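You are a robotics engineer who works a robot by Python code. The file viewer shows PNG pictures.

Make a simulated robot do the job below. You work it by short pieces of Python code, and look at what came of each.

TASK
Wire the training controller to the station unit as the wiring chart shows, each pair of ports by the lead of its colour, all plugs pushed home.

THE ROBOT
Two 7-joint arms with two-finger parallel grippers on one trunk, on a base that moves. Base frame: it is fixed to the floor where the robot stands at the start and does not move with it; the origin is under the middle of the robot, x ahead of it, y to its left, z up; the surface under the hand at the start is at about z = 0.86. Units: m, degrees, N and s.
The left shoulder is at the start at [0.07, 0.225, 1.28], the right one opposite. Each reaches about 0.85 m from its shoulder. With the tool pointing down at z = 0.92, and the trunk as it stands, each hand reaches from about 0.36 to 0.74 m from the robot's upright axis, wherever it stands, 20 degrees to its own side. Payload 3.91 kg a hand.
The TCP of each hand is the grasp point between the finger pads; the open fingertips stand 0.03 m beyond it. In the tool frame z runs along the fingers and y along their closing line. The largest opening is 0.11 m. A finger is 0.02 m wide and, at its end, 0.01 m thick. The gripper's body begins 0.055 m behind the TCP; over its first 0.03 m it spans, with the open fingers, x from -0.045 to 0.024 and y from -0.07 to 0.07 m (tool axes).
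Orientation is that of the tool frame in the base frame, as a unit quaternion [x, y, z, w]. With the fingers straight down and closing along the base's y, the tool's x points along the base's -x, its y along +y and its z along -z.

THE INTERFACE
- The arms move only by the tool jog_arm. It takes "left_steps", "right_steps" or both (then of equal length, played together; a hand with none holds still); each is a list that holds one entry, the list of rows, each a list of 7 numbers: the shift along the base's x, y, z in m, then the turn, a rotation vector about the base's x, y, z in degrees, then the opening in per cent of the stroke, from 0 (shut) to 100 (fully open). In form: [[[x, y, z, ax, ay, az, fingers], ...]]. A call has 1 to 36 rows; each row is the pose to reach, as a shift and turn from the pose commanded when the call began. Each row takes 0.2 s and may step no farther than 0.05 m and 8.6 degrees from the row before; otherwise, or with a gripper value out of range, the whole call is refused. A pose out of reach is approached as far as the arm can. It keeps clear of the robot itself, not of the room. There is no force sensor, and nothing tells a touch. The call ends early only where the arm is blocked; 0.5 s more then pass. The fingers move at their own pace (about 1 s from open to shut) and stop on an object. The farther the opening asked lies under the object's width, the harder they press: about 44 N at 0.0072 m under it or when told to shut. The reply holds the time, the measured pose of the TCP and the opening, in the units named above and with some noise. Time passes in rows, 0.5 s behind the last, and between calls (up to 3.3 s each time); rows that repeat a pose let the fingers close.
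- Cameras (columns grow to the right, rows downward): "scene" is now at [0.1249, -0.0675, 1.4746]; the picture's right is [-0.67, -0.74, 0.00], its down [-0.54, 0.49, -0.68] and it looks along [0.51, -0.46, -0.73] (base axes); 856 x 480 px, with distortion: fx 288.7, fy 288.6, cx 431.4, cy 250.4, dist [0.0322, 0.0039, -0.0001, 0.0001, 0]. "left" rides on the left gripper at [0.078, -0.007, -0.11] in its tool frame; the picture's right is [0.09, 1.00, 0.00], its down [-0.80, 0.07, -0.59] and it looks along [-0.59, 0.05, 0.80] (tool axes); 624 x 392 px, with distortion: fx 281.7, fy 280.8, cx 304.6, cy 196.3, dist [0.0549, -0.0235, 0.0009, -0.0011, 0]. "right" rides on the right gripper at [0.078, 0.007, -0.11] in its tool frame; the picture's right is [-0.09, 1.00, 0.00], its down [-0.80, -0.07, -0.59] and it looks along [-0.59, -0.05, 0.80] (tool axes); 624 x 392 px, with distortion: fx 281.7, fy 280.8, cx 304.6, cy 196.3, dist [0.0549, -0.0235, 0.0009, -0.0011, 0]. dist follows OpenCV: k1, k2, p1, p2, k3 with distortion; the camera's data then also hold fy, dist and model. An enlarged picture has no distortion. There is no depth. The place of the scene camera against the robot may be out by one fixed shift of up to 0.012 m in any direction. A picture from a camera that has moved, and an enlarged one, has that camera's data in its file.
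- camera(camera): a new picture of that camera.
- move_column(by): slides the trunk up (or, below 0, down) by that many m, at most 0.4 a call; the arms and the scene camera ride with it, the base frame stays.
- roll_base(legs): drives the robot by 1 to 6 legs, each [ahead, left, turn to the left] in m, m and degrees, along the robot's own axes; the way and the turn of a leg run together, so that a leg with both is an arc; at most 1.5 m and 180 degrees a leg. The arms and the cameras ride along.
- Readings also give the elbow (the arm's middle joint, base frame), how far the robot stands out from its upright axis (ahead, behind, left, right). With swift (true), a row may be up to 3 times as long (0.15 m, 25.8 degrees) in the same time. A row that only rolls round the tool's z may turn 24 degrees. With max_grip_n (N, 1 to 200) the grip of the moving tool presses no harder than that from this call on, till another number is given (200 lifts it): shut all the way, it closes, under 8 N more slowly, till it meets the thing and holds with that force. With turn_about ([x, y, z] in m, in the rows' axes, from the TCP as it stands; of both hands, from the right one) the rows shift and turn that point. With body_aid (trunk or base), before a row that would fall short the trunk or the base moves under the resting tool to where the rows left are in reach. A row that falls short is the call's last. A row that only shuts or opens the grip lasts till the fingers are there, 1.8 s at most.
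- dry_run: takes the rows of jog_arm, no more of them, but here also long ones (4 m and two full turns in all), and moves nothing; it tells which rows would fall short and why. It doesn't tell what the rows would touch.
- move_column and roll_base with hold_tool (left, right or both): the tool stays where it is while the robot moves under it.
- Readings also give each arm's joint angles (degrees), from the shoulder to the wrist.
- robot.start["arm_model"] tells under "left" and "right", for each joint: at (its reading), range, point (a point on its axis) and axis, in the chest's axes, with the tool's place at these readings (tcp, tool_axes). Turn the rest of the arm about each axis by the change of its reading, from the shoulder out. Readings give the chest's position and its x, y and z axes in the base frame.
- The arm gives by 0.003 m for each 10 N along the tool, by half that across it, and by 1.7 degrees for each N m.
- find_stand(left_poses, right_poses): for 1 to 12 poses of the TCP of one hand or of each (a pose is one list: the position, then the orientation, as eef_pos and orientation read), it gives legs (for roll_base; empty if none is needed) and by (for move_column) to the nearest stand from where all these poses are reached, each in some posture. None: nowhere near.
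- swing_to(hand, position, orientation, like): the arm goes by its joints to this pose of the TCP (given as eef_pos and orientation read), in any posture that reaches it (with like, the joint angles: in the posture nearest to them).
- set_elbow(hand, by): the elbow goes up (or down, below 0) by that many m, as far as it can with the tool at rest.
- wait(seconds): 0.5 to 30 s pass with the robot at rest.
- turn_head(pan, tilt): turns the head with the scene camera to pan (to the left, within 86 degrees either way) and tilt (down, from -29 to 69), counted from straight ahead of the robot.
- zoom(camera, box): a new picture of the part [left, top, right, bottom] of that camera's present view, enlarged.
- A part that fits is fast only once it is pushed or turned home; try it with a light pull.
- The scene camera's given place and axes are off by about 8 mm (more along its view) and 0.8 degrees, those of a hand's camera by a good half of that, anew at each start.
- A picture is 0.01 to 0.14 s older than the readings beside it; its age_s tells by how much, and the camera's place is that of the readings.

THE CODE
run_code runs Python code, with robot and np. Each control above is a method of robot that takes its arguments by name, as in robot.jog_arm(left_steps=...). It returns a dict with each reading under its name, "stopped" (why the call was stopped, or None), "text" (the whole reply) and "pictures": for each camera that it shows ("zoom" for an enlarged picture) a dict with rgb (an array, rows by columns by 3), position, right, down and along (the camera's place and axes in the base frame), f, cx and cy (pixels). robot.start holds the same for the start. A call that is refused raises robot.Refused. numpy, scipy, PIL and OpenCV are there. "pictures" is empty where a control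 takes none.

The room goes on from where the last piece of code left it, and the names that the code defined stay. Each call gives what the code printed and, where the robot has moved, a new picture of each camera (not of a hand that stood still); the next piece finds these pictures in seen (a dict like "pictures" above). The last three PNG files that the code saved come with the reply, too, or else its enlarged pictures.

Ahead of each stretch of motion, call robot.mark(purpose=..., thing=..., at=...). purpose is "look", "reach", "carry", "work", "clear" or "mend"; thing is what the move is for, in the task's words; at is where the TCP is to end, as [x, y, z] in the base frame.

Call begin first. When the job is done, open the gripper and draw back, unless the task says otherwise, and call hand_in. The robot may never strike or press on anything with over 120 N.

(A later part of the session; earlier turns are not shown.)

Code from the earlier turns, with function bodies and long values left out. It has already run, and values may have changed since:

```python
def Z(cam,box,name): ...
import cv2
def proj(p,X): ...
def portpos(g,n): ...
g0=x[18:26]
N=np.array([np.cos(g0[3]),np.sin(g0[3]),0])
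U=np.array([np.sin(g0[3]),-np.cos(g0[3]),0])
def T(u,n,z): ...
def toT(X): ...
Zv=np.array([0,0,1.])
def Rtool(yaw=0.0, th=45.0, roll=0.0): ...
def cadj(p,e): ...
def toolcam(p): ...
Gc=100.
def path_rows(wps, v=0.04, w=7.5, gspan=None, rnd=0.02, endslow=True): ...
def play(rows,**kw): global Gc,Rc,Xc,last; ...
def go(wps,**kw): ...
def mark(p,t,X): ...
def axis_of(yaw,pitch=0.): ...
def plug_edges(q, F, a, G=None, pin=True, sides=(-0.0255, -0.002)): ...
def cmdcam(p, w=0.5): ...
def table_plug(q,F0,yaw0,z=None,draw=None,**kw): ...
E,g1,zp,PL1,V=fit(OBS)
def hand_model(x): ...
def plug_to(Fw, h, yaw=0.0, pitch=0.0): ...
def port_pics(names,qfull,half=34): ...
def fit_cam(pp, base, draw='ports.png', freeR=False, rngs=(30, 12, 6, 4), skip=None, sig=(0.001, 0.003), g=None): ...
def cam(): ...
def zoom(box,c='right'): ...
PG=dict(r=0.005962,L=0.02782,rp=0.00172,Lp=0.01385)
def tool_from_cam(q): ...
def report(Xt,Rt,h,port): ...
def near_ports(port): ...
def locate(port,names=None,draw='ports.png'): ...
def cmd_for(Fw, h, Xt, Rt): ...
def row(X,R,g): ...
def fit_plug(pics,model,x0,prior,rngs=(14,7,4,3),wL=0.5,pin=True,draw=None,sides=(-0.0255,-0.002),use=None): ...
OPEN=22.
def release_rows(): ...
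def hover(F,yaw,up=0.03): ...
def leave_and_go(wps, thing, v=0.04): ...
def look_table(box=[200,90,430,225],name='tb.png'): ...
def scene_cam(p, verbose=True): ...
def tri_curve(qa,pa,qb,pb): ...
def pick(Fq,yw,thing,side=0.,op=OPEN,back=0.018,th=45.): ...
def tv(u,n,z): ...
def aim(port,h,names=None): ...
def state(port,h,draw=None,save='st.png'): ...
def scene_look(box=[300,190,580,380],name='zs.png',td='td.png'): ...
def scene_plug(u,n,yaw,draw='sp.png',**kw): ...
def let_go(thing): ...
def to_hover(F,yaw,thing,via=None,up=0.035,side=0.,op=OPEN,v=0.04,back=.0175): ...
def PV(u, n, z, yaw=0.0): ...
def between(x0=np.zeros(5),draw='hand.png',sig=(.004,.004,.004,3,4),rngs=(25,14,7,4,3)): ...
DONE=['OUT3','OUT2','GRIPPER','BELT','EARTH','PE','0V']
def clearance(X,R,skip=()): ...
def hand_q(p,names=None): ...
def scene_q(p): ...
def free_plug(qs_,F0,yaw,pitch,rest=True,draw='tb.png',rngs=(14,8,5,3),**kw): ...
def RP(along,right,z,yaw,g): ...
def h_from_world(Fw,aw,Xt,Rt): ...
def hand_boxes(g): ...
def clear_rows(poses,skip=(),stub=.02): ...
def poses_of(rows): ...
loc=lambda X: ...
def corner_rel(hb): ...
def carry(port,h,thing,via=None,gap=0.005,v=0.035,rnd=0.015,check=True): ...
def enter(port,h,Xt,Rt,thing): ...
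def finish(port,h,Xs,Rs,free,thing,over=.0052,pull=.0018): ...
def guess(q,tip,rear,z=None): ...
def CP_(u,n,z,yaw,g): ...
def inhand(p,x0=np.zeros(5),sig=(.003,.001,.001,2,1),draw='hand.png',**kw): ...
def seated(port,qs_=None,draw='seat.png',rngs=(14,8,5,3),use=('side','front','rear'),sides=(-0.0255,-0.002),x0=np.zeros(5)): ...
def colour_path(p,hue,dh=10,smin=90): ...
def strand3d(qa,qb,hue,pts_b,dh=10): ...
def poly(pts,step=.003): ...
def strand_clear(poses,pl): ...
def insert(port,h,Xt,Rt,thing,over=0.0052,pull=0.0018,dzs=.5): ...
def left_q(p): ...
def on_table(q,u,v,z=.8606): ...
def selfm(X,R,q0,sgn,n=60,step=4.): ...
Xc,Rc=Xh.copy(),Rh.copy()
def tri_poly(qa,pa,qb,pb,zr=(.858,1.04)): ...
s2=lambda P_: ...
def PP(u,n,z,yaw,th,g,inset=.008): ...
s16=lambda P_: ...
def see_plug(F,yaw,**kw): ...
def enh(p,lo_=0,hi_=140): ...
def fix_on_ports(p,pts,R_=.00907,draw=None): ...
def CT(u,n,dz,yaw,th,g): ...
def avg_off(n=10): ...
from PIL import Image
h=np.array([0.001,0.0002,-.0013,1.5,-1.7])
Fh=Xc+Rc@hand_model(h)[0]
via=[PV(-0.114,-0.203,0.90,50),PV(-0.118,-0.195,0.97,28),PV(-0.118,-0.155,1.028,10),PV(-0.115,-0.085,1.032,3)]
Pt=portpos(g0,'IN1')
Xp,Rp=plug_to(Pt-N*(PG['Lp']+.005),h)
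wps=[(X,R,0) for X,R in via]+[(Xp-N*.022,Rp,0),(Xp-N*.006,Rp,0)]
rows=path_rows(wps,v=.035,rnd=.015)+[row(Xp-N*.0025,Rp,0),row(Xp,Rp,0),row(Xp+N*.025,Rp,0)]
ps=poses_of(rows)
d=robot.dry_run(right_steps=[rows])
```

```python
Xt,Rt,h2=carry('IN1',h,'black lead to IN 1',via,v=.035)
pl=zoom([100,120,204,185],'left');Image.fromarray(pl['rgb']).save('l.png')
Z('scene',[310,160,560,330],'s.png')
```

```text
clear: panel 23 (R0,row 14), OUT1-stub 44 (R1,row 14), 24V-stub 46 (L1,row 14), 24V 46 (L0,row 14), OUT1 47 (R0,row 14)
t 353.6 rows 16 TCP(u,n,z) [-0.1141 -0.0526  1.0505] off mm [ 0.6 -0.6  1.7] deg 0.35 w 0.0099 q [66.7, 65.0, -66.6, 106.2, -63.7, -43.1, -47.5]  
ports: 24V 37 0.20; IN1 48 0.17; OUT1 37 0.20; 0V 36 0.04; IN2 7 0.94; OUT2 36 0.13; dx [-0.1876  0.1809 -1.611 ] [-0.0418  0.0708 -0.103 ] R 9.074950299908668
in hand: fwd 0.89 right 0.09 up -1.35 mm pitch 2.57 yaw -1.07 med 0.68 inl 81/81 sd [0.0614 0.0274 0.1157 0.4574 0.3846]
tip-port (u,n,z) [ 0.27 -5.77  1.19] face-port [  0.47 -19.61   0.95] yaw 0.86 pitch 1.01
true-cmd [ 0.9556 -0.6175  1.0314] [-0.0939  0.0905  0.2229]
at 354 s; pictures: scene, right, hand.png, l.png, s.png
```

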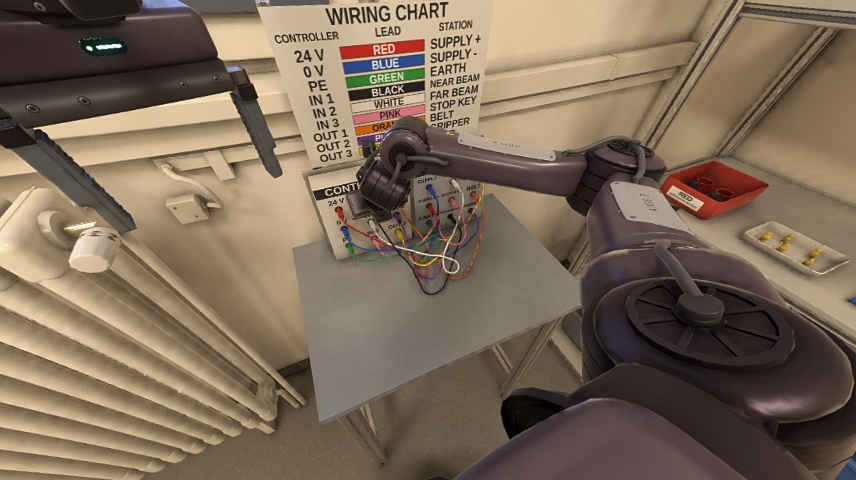

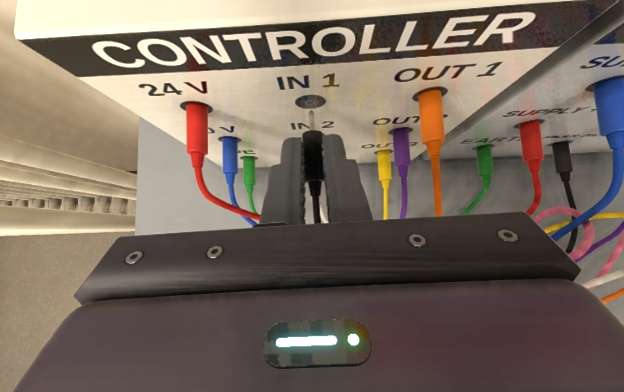

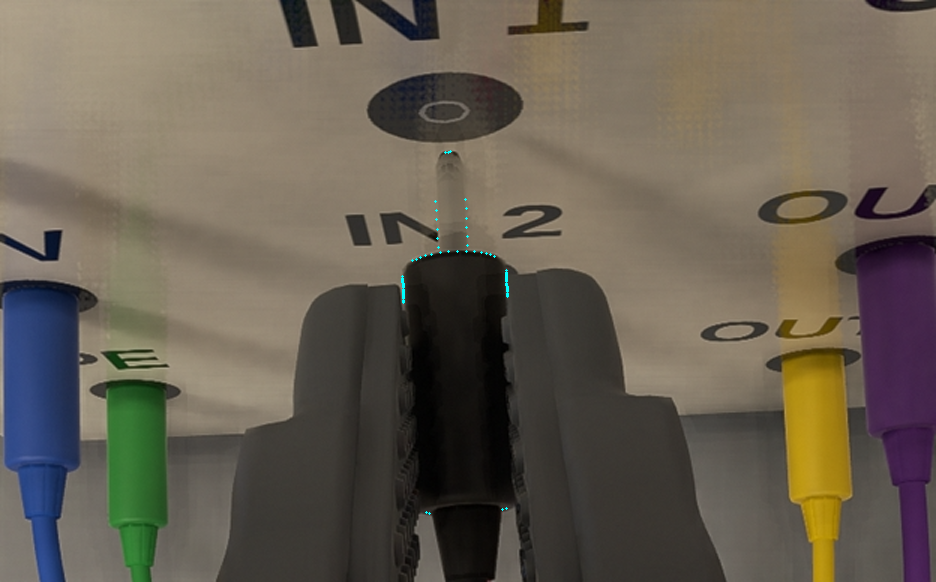

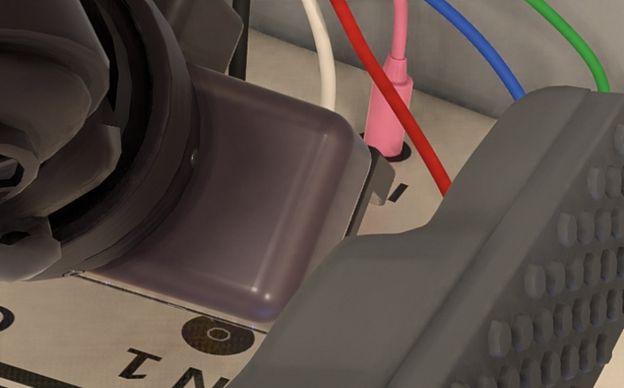

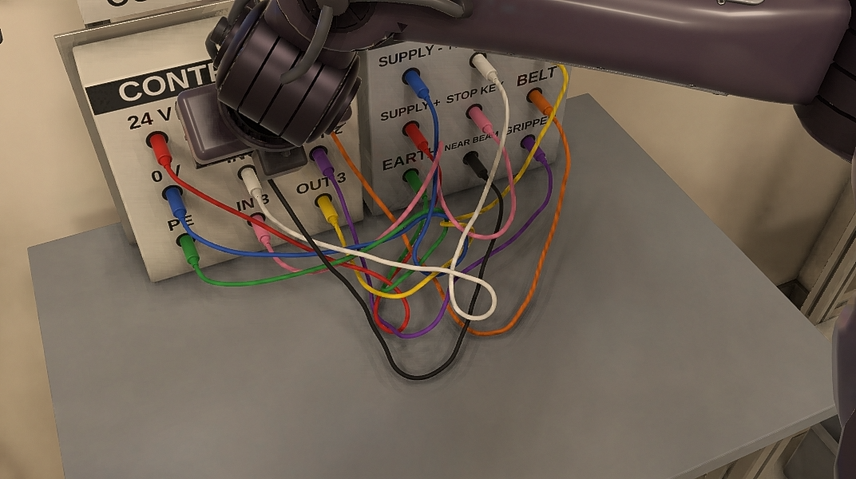

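```python
ps_=[zoom([230,80,400,196]) for _ in range(4)]
avg=np.mean([p['rgb'].astype(float) for p in ps_],0)
pa=dict(ps_[0],rgb=np.clip(avg,0,255).astype(np.uint8))
g=(np.clip(avg/110,0,1)**0.55*255).astype(np.uint8)
Image.fromarray(g[120:570,330:590]).resize((260*2,450*2),Image.BICUBIC).save('e.png')
for up in (0.3,-0.5,-1.3,-2.1):
    inhand(pa,np.array([0.0008,0.0001,up*1e-3,0.5,-1.5]),sig=(.003,.001,.00002,3,3),rngs=(8,5,3,3),draw=None)
inhand(pa,np.array([0.0008,0.0001,-1e-3,0.5,-1.5]),sig=(.003,.001,.002,3,3),rngs=(8,5,3,3))
```

```text
in hand: fwd 0.25 right -0.11 up 0.30 mm pitch 2.24 yaw -2.19 med 0.21 inl 71/81 sd [0.0397 0.0232 0.02   0.4429 0.431 ]
in hand: fwd 0.57 right -0.10 up -0.50 mm pitch 2.54 yaw -2.30 med 0.26 inl 70/81 sd [0.0389 0.0231 0.02   0.4424 0.4268]
in hand: fwd 0.88 right 0.09 up -1.30 mm pitch 2.83 yaw -0.77 med 0.62 inl 75/81 sd [0.0391 0.0272 0.02   0.4509 0.4096]
in hand: fwd 1.23 right 0.06 up -2.10 mm pitch 3.16 yaw -0.85 med 0.59 inl 79/81 sd [0.0401 0.0262 0.02   0.457  0.4111]
in hand: fwd 2.56 right 0.00 up -5.18 mm pitch 4.34 yaw -1.03 med 0.21 inl 81/81 sd [0.1192 0.0219 0.3034 0.4633 0.4016]
at 354 s; pictures: e.png, hand.png
```

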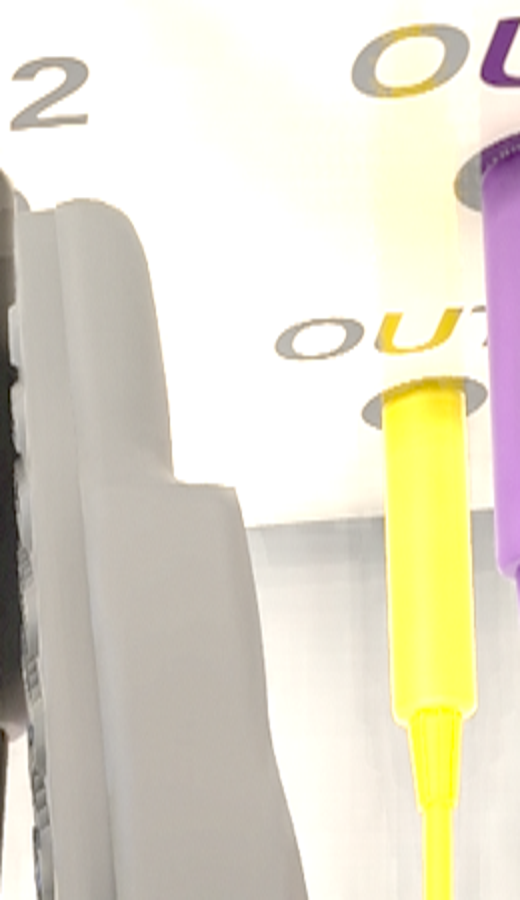

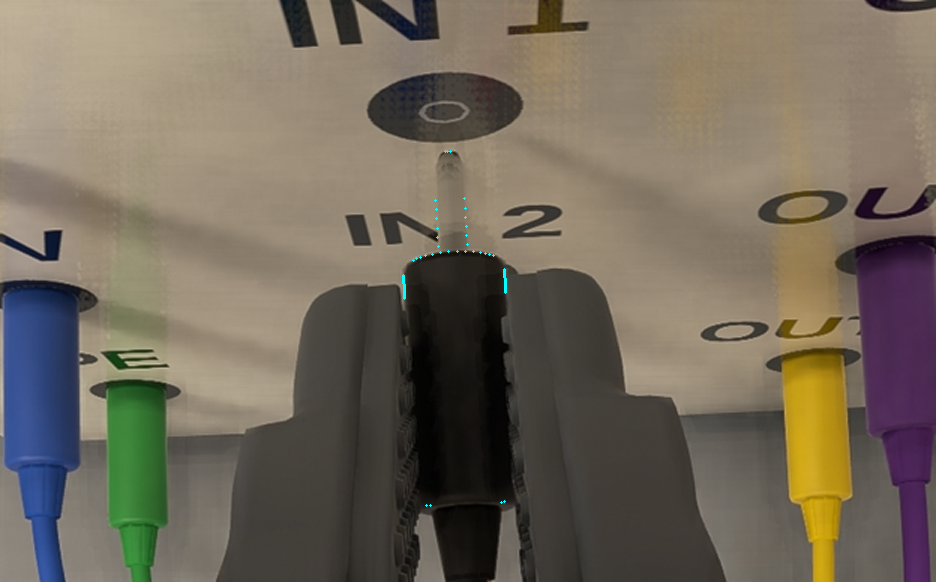

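```python
hh=inhand(pa,np.array([0.0007,0.0001,-0.0007,0.8,-1.3]),sig=(.003,.001,.00002,.6,.7),rngs=(8,5,3,3),use=['front','tip','pin','rear'])
for k in range(3):
    Xt,Rt=locate('IN1',['24V','IN1','OUT1','0V','OUT2']);report(Xt,Rt,hh,'IN1');print((toT(Xt)-toT(Xc))*1000)
```

```text
in hand: fwd 0.55 right 0.10 up -0.70 mm pitch 1.45 yaw -0.99 med 0.17 inl 33/81 sd [0.042  0.0525 0.02   0.4553 0.3903]
ports: 24V 37 0.20; IN1 48 0.14; OUT1 37 0.07; 0V 36 0.05; OUT2 36 0.07; dx [-0.1847  0.1984 -1.6068] [-0.036   0.0696 -0.1029] R 9.073479339075647
tip-port (u,n,z) [ 0.27 -6.09  1.59] face-port [  0.5  -19.93   1.61] yaw 0.93 pitch -0.10
[ 0.9555 -0.621   1.0274]
ports: 24V 37 0.20; IN1 48 0.14; OUT1 37 0.19; 0V 36 0.05; OUT2 37 0.07; dx [-0.1881  0.1975 -1.6094] [-0.0364  0.0707 -0.1027] R 9.073970665342017
tip-port (u,n,z) [ 0.27 -6.09  1.59] face-port [  0.5  -19.94   1.61] yaw 0.93 pitch -0.10
[ 0.9546 -0.6214  1.03  ]
ports: 24V 37 0.20; IN1 48 0.14; OUT1 37 0.07; 0V 36 0.05; OUT2 37 0.06; dx [-0.1876  0.1992 -1.6087] [-0.0359  0.0706 -0.1026] R 9.073643651177338
tip-port (u,n,z) [ 0.27 -6.09  1.59] face-port [  0.5  -19.94   1.61] yaw 0.93 pitch -0.10
[ 0.9548 -0.6219  1.0293]
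at 354 s; pictures: hand.png, ports.png
```

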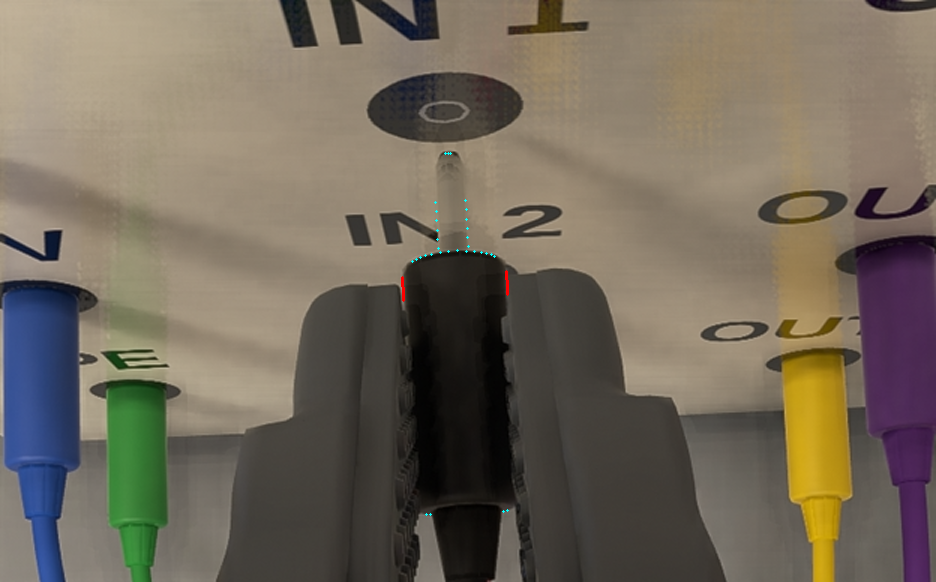

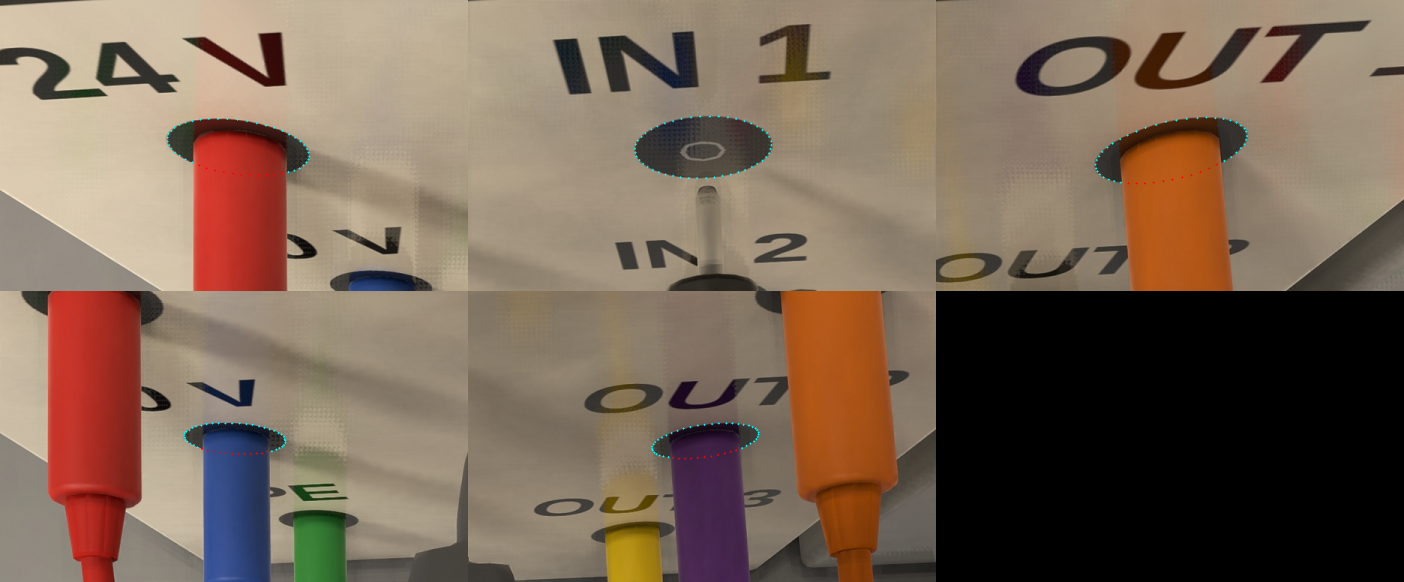

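```python
ps_=[zoom([170,50,450,200]) for _ in range(6)]
avg=np.mean([p['rgb'].astype(np.float32) for p in ps_],0)
qt=cadj(dict(toolcam(ps_[0]),rgb=ps_[0]['rgb']),E['r'])
qw=dict(qt,position=Xt+Rt@np.array(qt['position']),right=Rt@np.array(qt['right']),down=Rt@np.array(qt['down']),along=Rt@np.array(qt['along']))
Pt=portpos(g0,'IN1');sc=8
uu,zz=np.meshgrid(np.arange(-80*sc,70*sc)/sc,np.arange(15*sc,-55*sc,-1)/sc)
P3=Pt+uu.reshape(-1,1)*1e-3*U+zz.reshape(-1,1)*1e-3*Zv
px=proj(qw,P3).reshape(*uu.shape,2).astype(np.float32)
rect=cv2.remap(avg,px[...,0],px[...,1],cv2.INTER_CUBIC)
gr=rect.mean(2)
im=np.clip((gr-80)/(165-80),0,1)*255
im=cv2.cvtColor(im.astype(np.uint8),cv2.COLOR_GRAY2RGB)
cv2.drawMarker(im,(80*sc,15*sc),(255,0,0),cv2.MARKER_CROSS,10)
Image.fromarray(im).save('e.png')
```

```text
at 354 s; pictures: e.png
```

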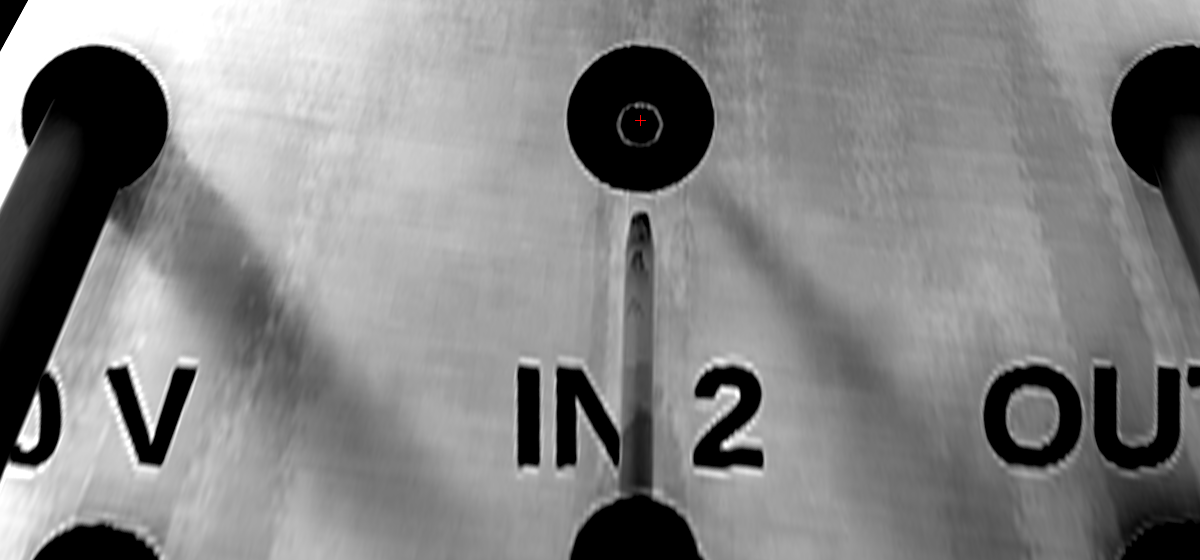

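```python
from scipy.ndimage import map_coordinates,gaussian_filter
from scipy.optimize import least_squares
G_=gaussian_filter(gr,2.0)
d0=np.array([158,175.]);d0/=np.linalg.norm(d0);n0=np.array([d0[1],-d0[0]]);p0=np.array([712,195.])
pts=[]
for s in np.arange(5,200,12):
    o=np.arange(-55,56);pr=np.mean([map_coordinates(G_,[(p0+d0*(s+k))[1]+n0[1]*o,(p0+d0*(s+k))[0]+n0[0]*o],order=1) for k in range(-5,6,2)],0)
    f=lambda x:x[0]+x[1]*o-x[2]*np.exp(-.5*((o-x[3])/x[4])**2)-pr
    x=least_squares(f,[pr.mean(),0,10,0,14]).x;pts.append((s,x[3],x[2],x[4]))
pts=np.array(pts);print(pts.round(1))
for lo in (0,2):
  for hi in (12,len(pts)):
    c=np.polyfit(pts[lo:hi,0],pts[lo:hi,1],1,w=1/pts[lo:hi,3])
    L_=lambda s:p0+d0*s+n0*np.polyval(c,s)
    ss=np.linspace(-200,0,2001);LL=np.array([L_(s) for s in ss]);j=np.argmin(abs(LL[:,0]-(640+.2*8)));print('foot z mm',(120-LL[j,1])/8)
# port disc centre in this rectification
m=(gr[20:220,540:740]<95).astype(np.uint8);cs,_=cv2.findContours(m,cv2.RETR_EXTERNAL,cv2.CHAIN_APPROX_NONE);e=cv2.fitEllipse(max(cs,key=len));print('disc centre u,z',(e[0][0]+540-640)/8,(120-e[0][1]-20)/8,e[1])
```

```text
[[  5.    1.1  10.3  12.5]
 [ 17.    0.3  11.6  11.9]
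 [ 29.    0.7  14.   12.1]
 [ 41.    1.   14.4  12.9]
 [ 53.   -0.4  16.3  14.2]
 [ 65.   -2.5  17.8  15.6]
 [ 77.   -3.5  15.5  16.6]
 [ 89.   -3.2  15.2  16.1]
 [101.   -3.7  13.9  15.1]
 [113.   -5.1  13.1  16.8]
 [125.   -5.1  13.8  19.6]
 [137.   -5.4  15.4  18.5]
 [149.   -5.9  15.3  18.3]
 [161.   -6.8  15.5  22.2]
 [173.   -9.6  18.2  28.4]
 [185.  -10.2  19.3  30.1]
 [197.  -10.2  17.2  29.5]]
foot z mm 1.9312089378657955
foot z mm 1.9964556645051275
foot z mm 2.3167140034278297
foot z mm 2.267225266928163
disc centre u,z 0.00914764404296875 0.2103719711303711 (143.9684600830078, 145.0828399658203)
at 354 s; pictures: none, as the robot has not moved
```

```python
h=hh.copy();h[2]=-0.00058;h[0]-=0.00005
report(Xt,Rt,h,'IN1')
ok=insert('IN1',h,Xt,Rt,'black lead');print(ok)
p=zoom([230,80,400,196]);Image.fromarray(enh(p)).save('e.png')
```

```text
tip-port (u,n,z) [ 0.27 -6.13  1.71] face-port [  0.5  -19.98   1.73] yaw 0.93 pitch -0.10
t 355.4 rows 8 TCP(u,n,z) [-0.1155 -0.0326  1.0486] off mm [ 0.2 -5.6  2.2] deg 0.4 w 0.0099 q [67.2, 62.2, -66.7, 100.5, -62.2, -42.5, -50.3]  
ports: 24V 37 0.08; IN1 29 0.07; OUT1 37 0.10; 0V 36 0.06; IN2 0 -1.00; OUT2 34 0.08; dx [-0.0242  2.3848 -1.6425] [-0.1507 -0.063  -0.0417] R 9.072783964983046
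in hand: fwd 1.79 right 0.01 up -0.57 mm pitch 1.44 yaw -1.21 med 0.23 inl 63/81 sd [0.0587 0.031  0.0971 0.2947 0.5698]
tip-port (u,n,z) [-0.23 15.2  -0.1 ] face-port [-0.29  1.35 -0.03] yaw -0.24 pitch -0.31
true-cmd [ 0.8808 -5.6389  1.7919]
PUSH gap -1.35 mm, deflection 5.02 mm
t 356.2 rows 2 TCP(u,n,z) [-0.1156 -0.0328  1.0483] off mm [0.1 1.2 1. ] deg 0.43 w 0.0099 q [66.9, 62.9, -66.6, 101.9, -61.9, -43.2, -49.6]  
ports: 24V 37 0.08; IN1 29 0.10; OUT1 37 0.18; 0V 36 0.05; IN2 0 -1.00; OUT2 37 0.06; dx [ 0.4294 -0.3274 -0.7145] [ 0.0233 -0.1135  0.0094] R 9.073178062643622
in hand: fwd 1.95 right 0.03 up -0.58 mm pitch 1.46 yaw -1.18 med 0.19 inl 64/81 sd [0.0608 0.0314 0.0976 0.2961 0.5684]
tip-port (u,n,z) [-0.19 15.3  -0.02] face-port [-0.27  1.45 -0.07] yaw -0.37 pitch 0.20
true-cmd [0.83   1.0881 0.5834]
PULL gap -1.45 mm, deflection 1.71 mm
True
at 356 s; pictures: scene, right, st1.png, e.png
```

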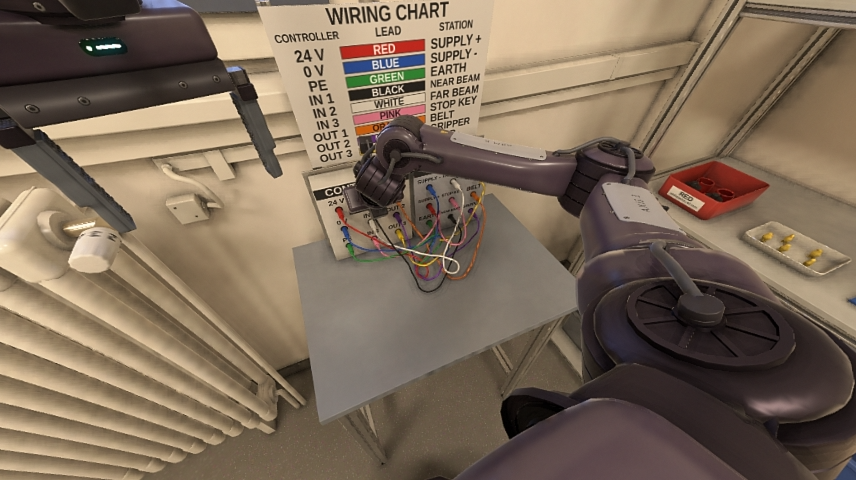

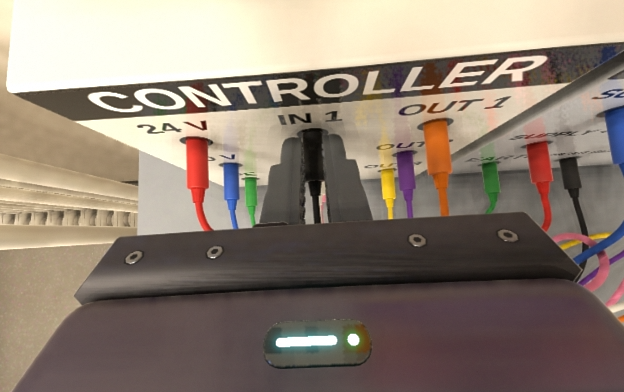

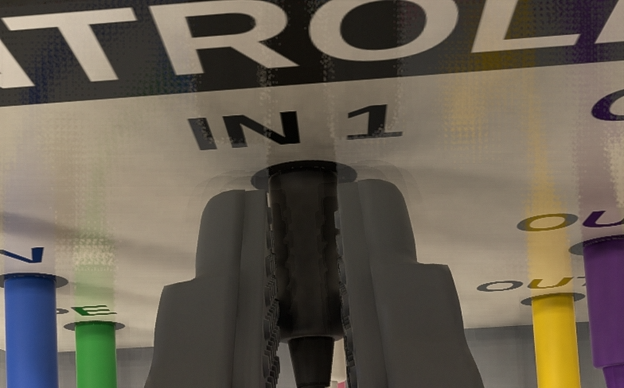

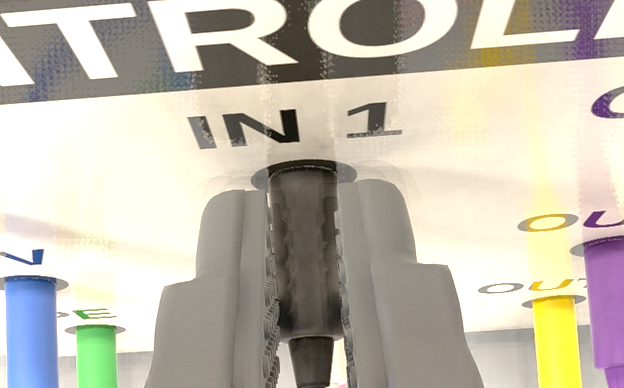

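```python
sp=robot.camera(camera='scene')['pictures']['scene']
print(toT(np.array(sp['position'])))
print(toT(Xc))
def occl(X,R):
    C=np.array(sp['position']);out=[]
    pts_=[X+R@np.array(v) for v in([0,0,0],[0,0,-.08],[0,0,-.15],[0,0,-.25],[.078,0,-.11])]
    for n in DONE:
        P=portpos(g0,n);d=(P-C)/np.linalg.norm(P-C)
        out.append(min(np.linalg.norm(np.cross(q_-C,d)) for q_ in pts_))
    return np.round(out,2)
for u,n,z,yaw in((0,-.17,1.15,0),(.1,-.18,1.15,15),(.18,-.18,1.15,25),(.05,-.17,1.22,10),(.15,-.17,1.2,20)):
    R=Rtool(yaw,45.);X=T(u,n,z);print((u,n,z,yaw),occl(X,R))
    qv=dict(qt,position=X+R@np.array(qt['position']))
    base=toolcam(cam());qv=dict(base,position=X+R@np.array(base['position']),right=R@np.array(base['right']),down=R@np.array(base['down']),along=R@np.array(base['along']))
    px=proj(qv,np.array([portpos(g0,k) for k in DONE]));print('  px',px.min(0).round(),px.max(0).round())
```

```text
[-0.2141 -0.5795  1.4774]
[-0.1157 -0.034   1.0473]
(0, -0.17, 1.15, 0) [0.12 0.1  0.06 0.03 0.07 0.2  0.2  0.19 0.04 0.09 0.02 0.03 0.16 0.06 0.03 0.01 0.15 0.14]
  px [123.  25.] [492. 114.]
(0.1, -0.18, 1.15, 15) [0.21 0.2  0.08 0.05 0.15 0.3  0.29 0.29 0.13 0.19 0.03 0.12 0.25 0.11 0.09 0.08 0.25 0.24]
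  px [84. -1.] [434. 107.]
(0.18, -0.18, 1.15, 25) [0.29 0.28 0.14 0.12 0.22 0.38 0.37 0.37 0.21 0.27 0.1  0.2  0.33 0.18 0.16 0.15 0.33 0.32]
  px [ 65. -54.] [382. 104.]
(0.05, -0.17, 1.22, 10) [0.2  0.18 0.11 0.08 0.15 0.27 0.26 0.25 0.13 0.16 0.05 0.1  0.23 0.13 0.1  0.07 0.22 0.2 ]
  px [149.  70.] [441. 129.]
(0.15, -0.17, 1.2, 20) [0.27 0.26 0.15 0.12 0.22 0.36 0.35 0.34 0.2  0.25 0.09 0.18 0.32 0.18 0.16 0.14 0.31 0.3 ]
  px [97. 15.] [383. 126.]
at 356 s; pictures: none, as the robot has not moved
```

```python
Xe,Re=T(.14,-.175,1.19),Rtool(18,45.)
wps=[(Xc-N*.028+Zv*.028,Rc,OPEN),(T(-.085,-.11,1.125),Rtool(4,45.),45),(Xe,Re,100)]
G0=Gc;Gc=OPEN;rows=path_rows(wps,v=.04,rnd=.02);Gc=G0
d=robot.dry_run(right_steps=[rows]);print(len(rows),d['text'])
clear_rows(poses_of(rows)[1:],skip=('IN1',))
if 'every row is in reach' in d['text']:
    mark('clear','black lead',Xe)
    play([row(Xc+N*.001,Rc,OPEN)])
    go(wps,v=.04,rnd=.02)
    Z('scene',[310,150,520,310],'s.png')
```

```text
13 every row is in reach
clear: panel 33 (R0,row 0), OUT1-stub 47 (R0,row 0), OUT1 48 (R0,row 0), 24V-stub 50 (L0,row 0), 24V 50 (L0,row 0)
t 357.2 rows 1 TCP(u,n,z) [-0.1157 -0.0335  1.0474] off mm [-0.  -0.5  0.1] deg 0.24 w 0.0239 q [67.0, 62.5, -66.6, 101.5, -62.6, -43.4, -49.5]  
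t 360.2 rows 13 TCP(u,n,z) [ 0.1396 -0.1756  1.1903] off mm [-0.4 -0.6  0.3] deg 0.32 w 0.1077 q [75.3, 125.0, -63.9, 119.6, -51.7, 12.2, -81.9]
at 360 s; pictures: scene, right, s.png
```

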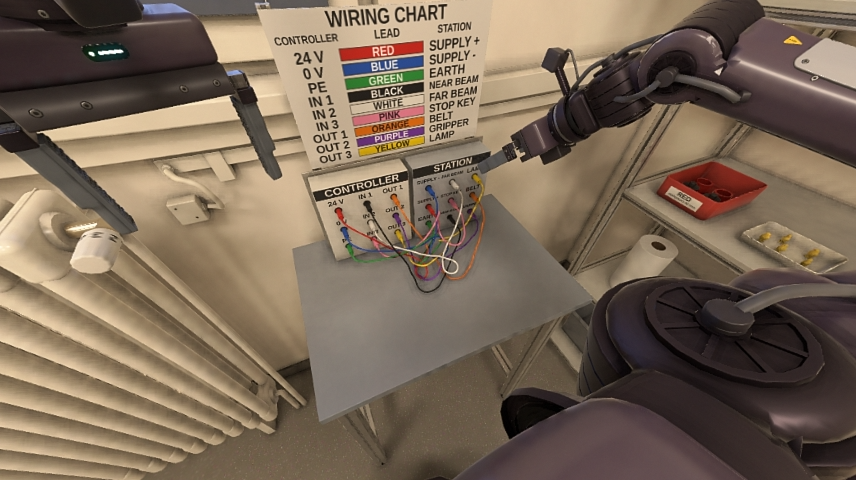

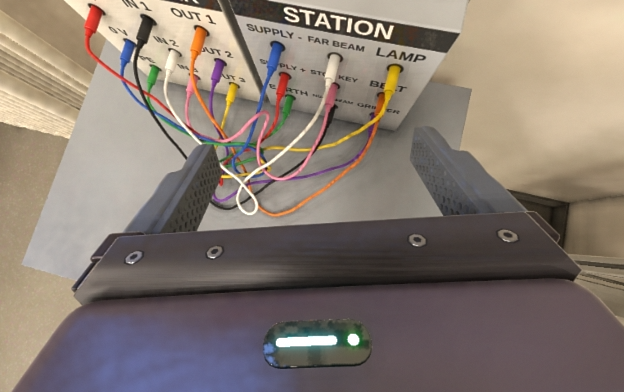

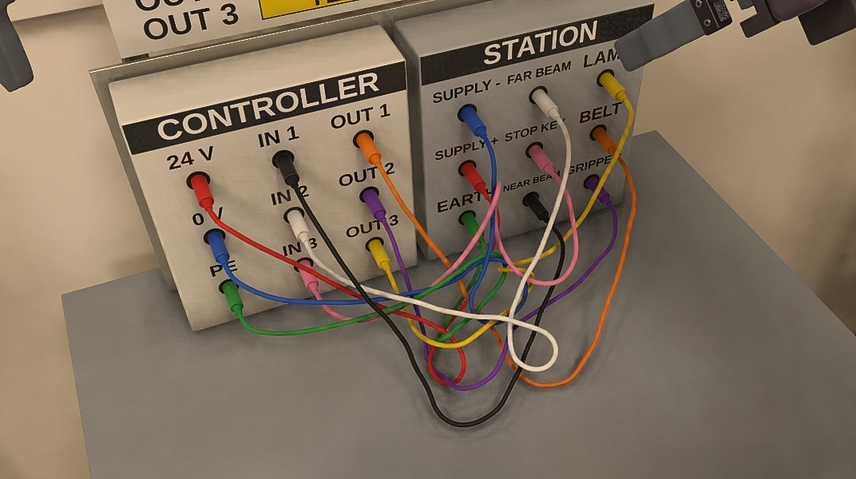

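```python
Z('right',[70,0,260,120],'a.png');Z('right',[245,25,425,138],'b.png')
Z('scene',[265,0,505,175],'c.png')
```

```text
at 360 s; pictures: a.png, b.png, c.png
```

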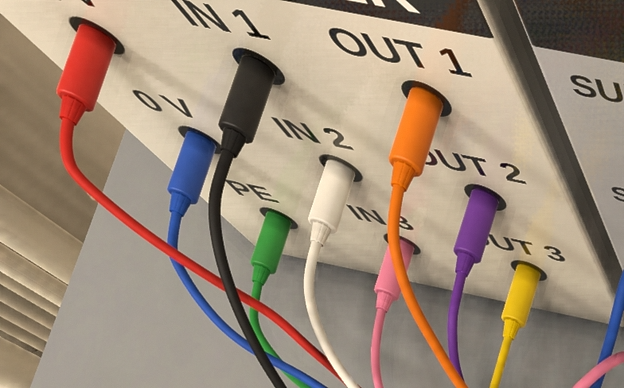

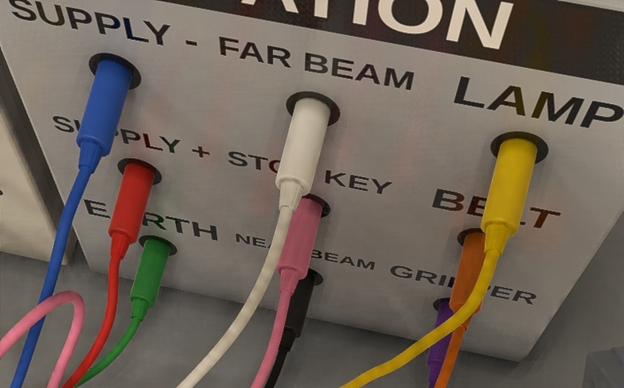

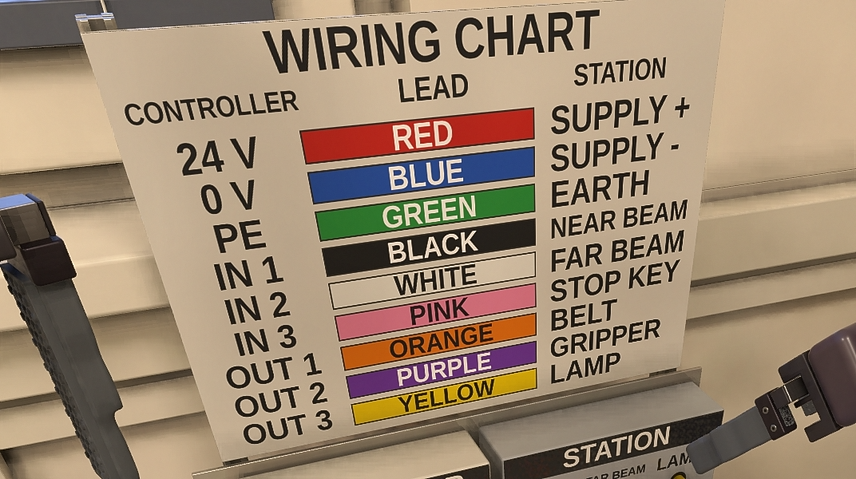

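```python
qf=cmdcam(cam())
pp=port_pics(DONE,qf)
xc,M=fit_cam(pp,cmdcam,draw=None,sig=(.002,.004),rngs=(14,8,5,3))
def seat_tile(port,q,rngs=(5,3,2),use=('side','front','rear')):
    Pt=portpos(g0,port)
    def mod(x): return Pt+N*x[0]+U*x[1]+Zv*x[2],axis_of(x[3],x[4]),PG
    xx,info=fit_plug([q],mod,np.zeros(5),lambda x:x/np.array([.003,.0001,.0001,1,1]),rngs=rngs,pin=False,use=list(use))
    print('%-8s gap %5.2f yaw %4.1f pitch %4.1f'%(port,-xx[0]*1e3,xx[3],xx[4]),'med %.2f inl %d/%d sd %.2f'%(info['med'],info['inl'],info['n'],info['sd'][0]*1e3))
    c=proj(q,Pt-N*.012)[0];S=2;W_=110
    Mx=np.array([[S,0,-S*c[0]+W_*S/1+.5],[0,S,-S*c[1]+W_*S/1+.5]])
    im=cv2.warpAffine(q['rgb'],Mx,(W_*S*2,W_*S*2),flags=cv2.INTER_CUBIC)
    P_,_,tg=plug_edges(q,*mod(np.zeros(5)),pin=False)
    for a_ in proj(q,P_[tg!='side']): b_=Mx@[*a_,1];cv2.circle(im,(int(round(b_[0]-.0)),int(round(b_[1]))),1,(0,255,255),-1)
    cv2.putText(im,port,(5,20),0,.7,(255,255,255),2)
    return cv2.resize(im,(300,300),interpolation=cv2.INTER_AREA)
tiles=[]
order=['24V','IN1','OUT1','SUP-','FAR','LAMP','0V','IN2','OUT2','SUP+','STOP','BELT','PE','IN3','OUT3','EARTH','NEAR','GRIPPER']
qfa=cadj(qf,xc[:6])
for n in order:
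    u,v=proj(qfa,portpos(g0,n)-N*.012)[0]
    b=[int(np.clip(u-52,0,520)),int(np.clip(v-33,0,326))];b+=[b[0]+104,b[1]+66]
    q=cadj(cmdcam(zoom(b)),xc[:6]);tiles.append(seat_tile(n,q))
Image.fromarray(np.vstack([np.hstack(tiles[i:i+6]) for i in range(0,18,6)])).save('a.png')
```

```text
ports: OUT3 36 0.17; OUT2 37 0.25; GRIPPER 17 0.05; BELT 17 0.06; EARTH 37 0.07; PE 36 0.07; 0V 29 0.08; 24V 36 0.08; SUP+ 37 0.17; OUT1 36 0.22; LAMP 36 0.06; SUP- 36 0.08; IN3 30 0.08; NEAR 18 0.19; STOP 18 0.22; FAR 36 0.27; IN2 36 0.06; IN1 38 0.18; dx [ 1.4229  0.6455 -1.6203] [-0.0468 -0.1322  0.0238] R 9.05674054441194
24V      gap  0.02 yaw  0.4 pitch  0.9 med 0.29 inl 66/66 sd 0.10
IN1      gap -0.02 yaw -0.3 pitch  0.6 med 0.61 inl 62/66 sd 0.13
OUT1     gap  0.07 yaw  0.4 pitch  0.0 med 0.24 inl 66/66 sd 0.10
SUP-     gap  0.09 yaw -0.3 pitch -0.1 med 0.46 inl 66/66 sd 0.10
FAR      gap -0.05 yaw  0.0 pitch  0.4 med 0.12 inl 66/66 sd 0.10
LAMP     gap  0.01 yaw -0.7 pitch  1.3 med 0.17 inl 66/66 sd 0.10
0V       gap -0.06 yaw  0.1 pitch  0.7 med 0.41 inl 66/66 sd 0.10
IN2      gap  0.10 yaw  0.1 pitch  0.2 med 0.22 inl 65/66 sd 0.11
OUT2     gap  0.16 yaw -0.1 pitch -0.0 med 0.49 inl 66/66 sd 0.11
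SUP+     gap  0.20 yaw  0.6 pitch  0.1 med 0.39 inl 66/66 sd 0.11
STOP     gap  0.32 yaw  0.8 pitch  0.5 med 0.33 inl 50/66 sd 0.11
BELT     gap -0.05 yaw -0.5 pitch -0.0 med 0.31 inl 55/66 sd 0.12
PE       gap -1.40 yaw -0.0 pitch  0.7 med 0.35 inl 61/66 sd 0.11
IN3      gap -1.46 yaw  0.2 pitch  0.5 med 0.19 inl 53/66 sd 0.12
OUT3     gap  0.16 yaw -0.2 pitch -0.1 med 0.14 inl 66/66 sd 0.11
EARTH    gap  0.23 yaw -0.4 pitch -0.2 med 0.19 inl 66/66 sd 0.11
NEAR     gap -0.11 yaw -1.2 pitch -0.2 med 0.42 inl 38/66 sd 0.15
GRIPPER  gap  0.14 yaw  0.5 pitch  0.1 med 0.59 inl 47/66 sd 0.12
at 360 s; pictures: a.png
```

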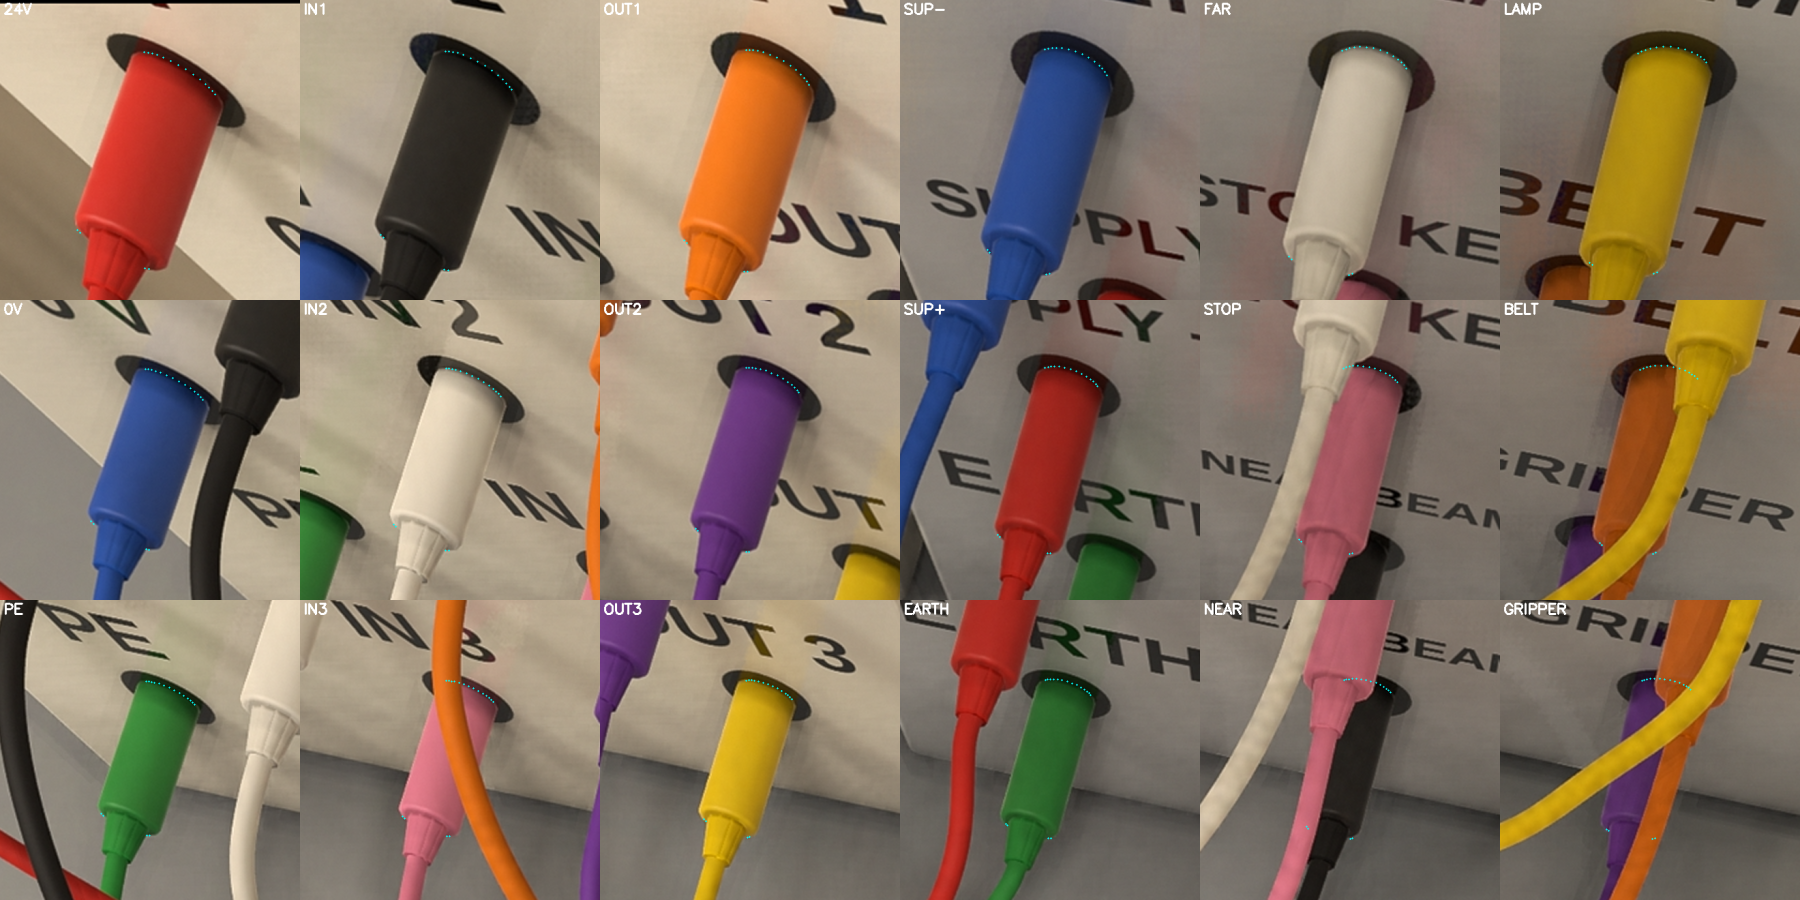

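```python
for n in ['PE','IN3','STOP']:
    u,v=proj(qfa,portpos(g0,n)-N*.012)[0]
    b=[int(np.clip(u-52,0,520)),int(np.clip(v-33,0,326))];b+=[b[0]+104,b[1]+66]
    q=cadj(cmdcam(zoom(b)),xc[:6]);seat_tile(n,q,rngs=(2,2));seat_tile(n,q,rngs=(3,2),use=('side','rear'))
Z('scene',[270,130,620,430],'s.png')
```

```text
PE       gap  0.02 yaw  0.2 pitch  0.5 med 0.28 inl 66/66 sd 0.10
PE       gap -0.22 yaw  0.2 pitch  0.4 med 0.26 inl 52/66 sd 0.15
IN3      gap  0.18 yaw  0.3 pitch  0.1 med 0.21 inl 59/66 sd 0.12
IN3      gap -0.02 yaw  0.3 pitch  0.2 med 0.15 inl 47/66 sd 0.16
STOP     gap  0.27 yaw  0.8 pitch  0.5 med 0.33 inl 63/66 sd 0.11
STOP     gap  0.33 yaw  0.8 pitch  0.5 med 0.38 inl 36/66 sd 0.19
at 360 s; pictures: s.png
```

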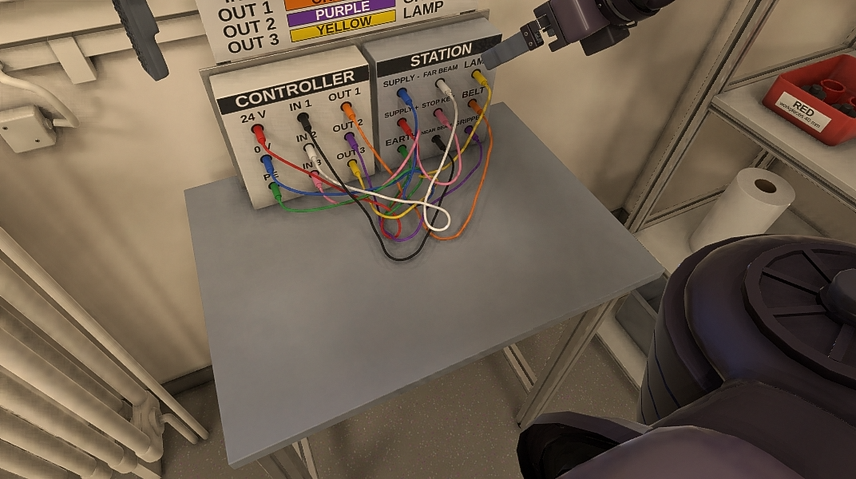

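Request:
hand_in()

```text
Handed in.
```

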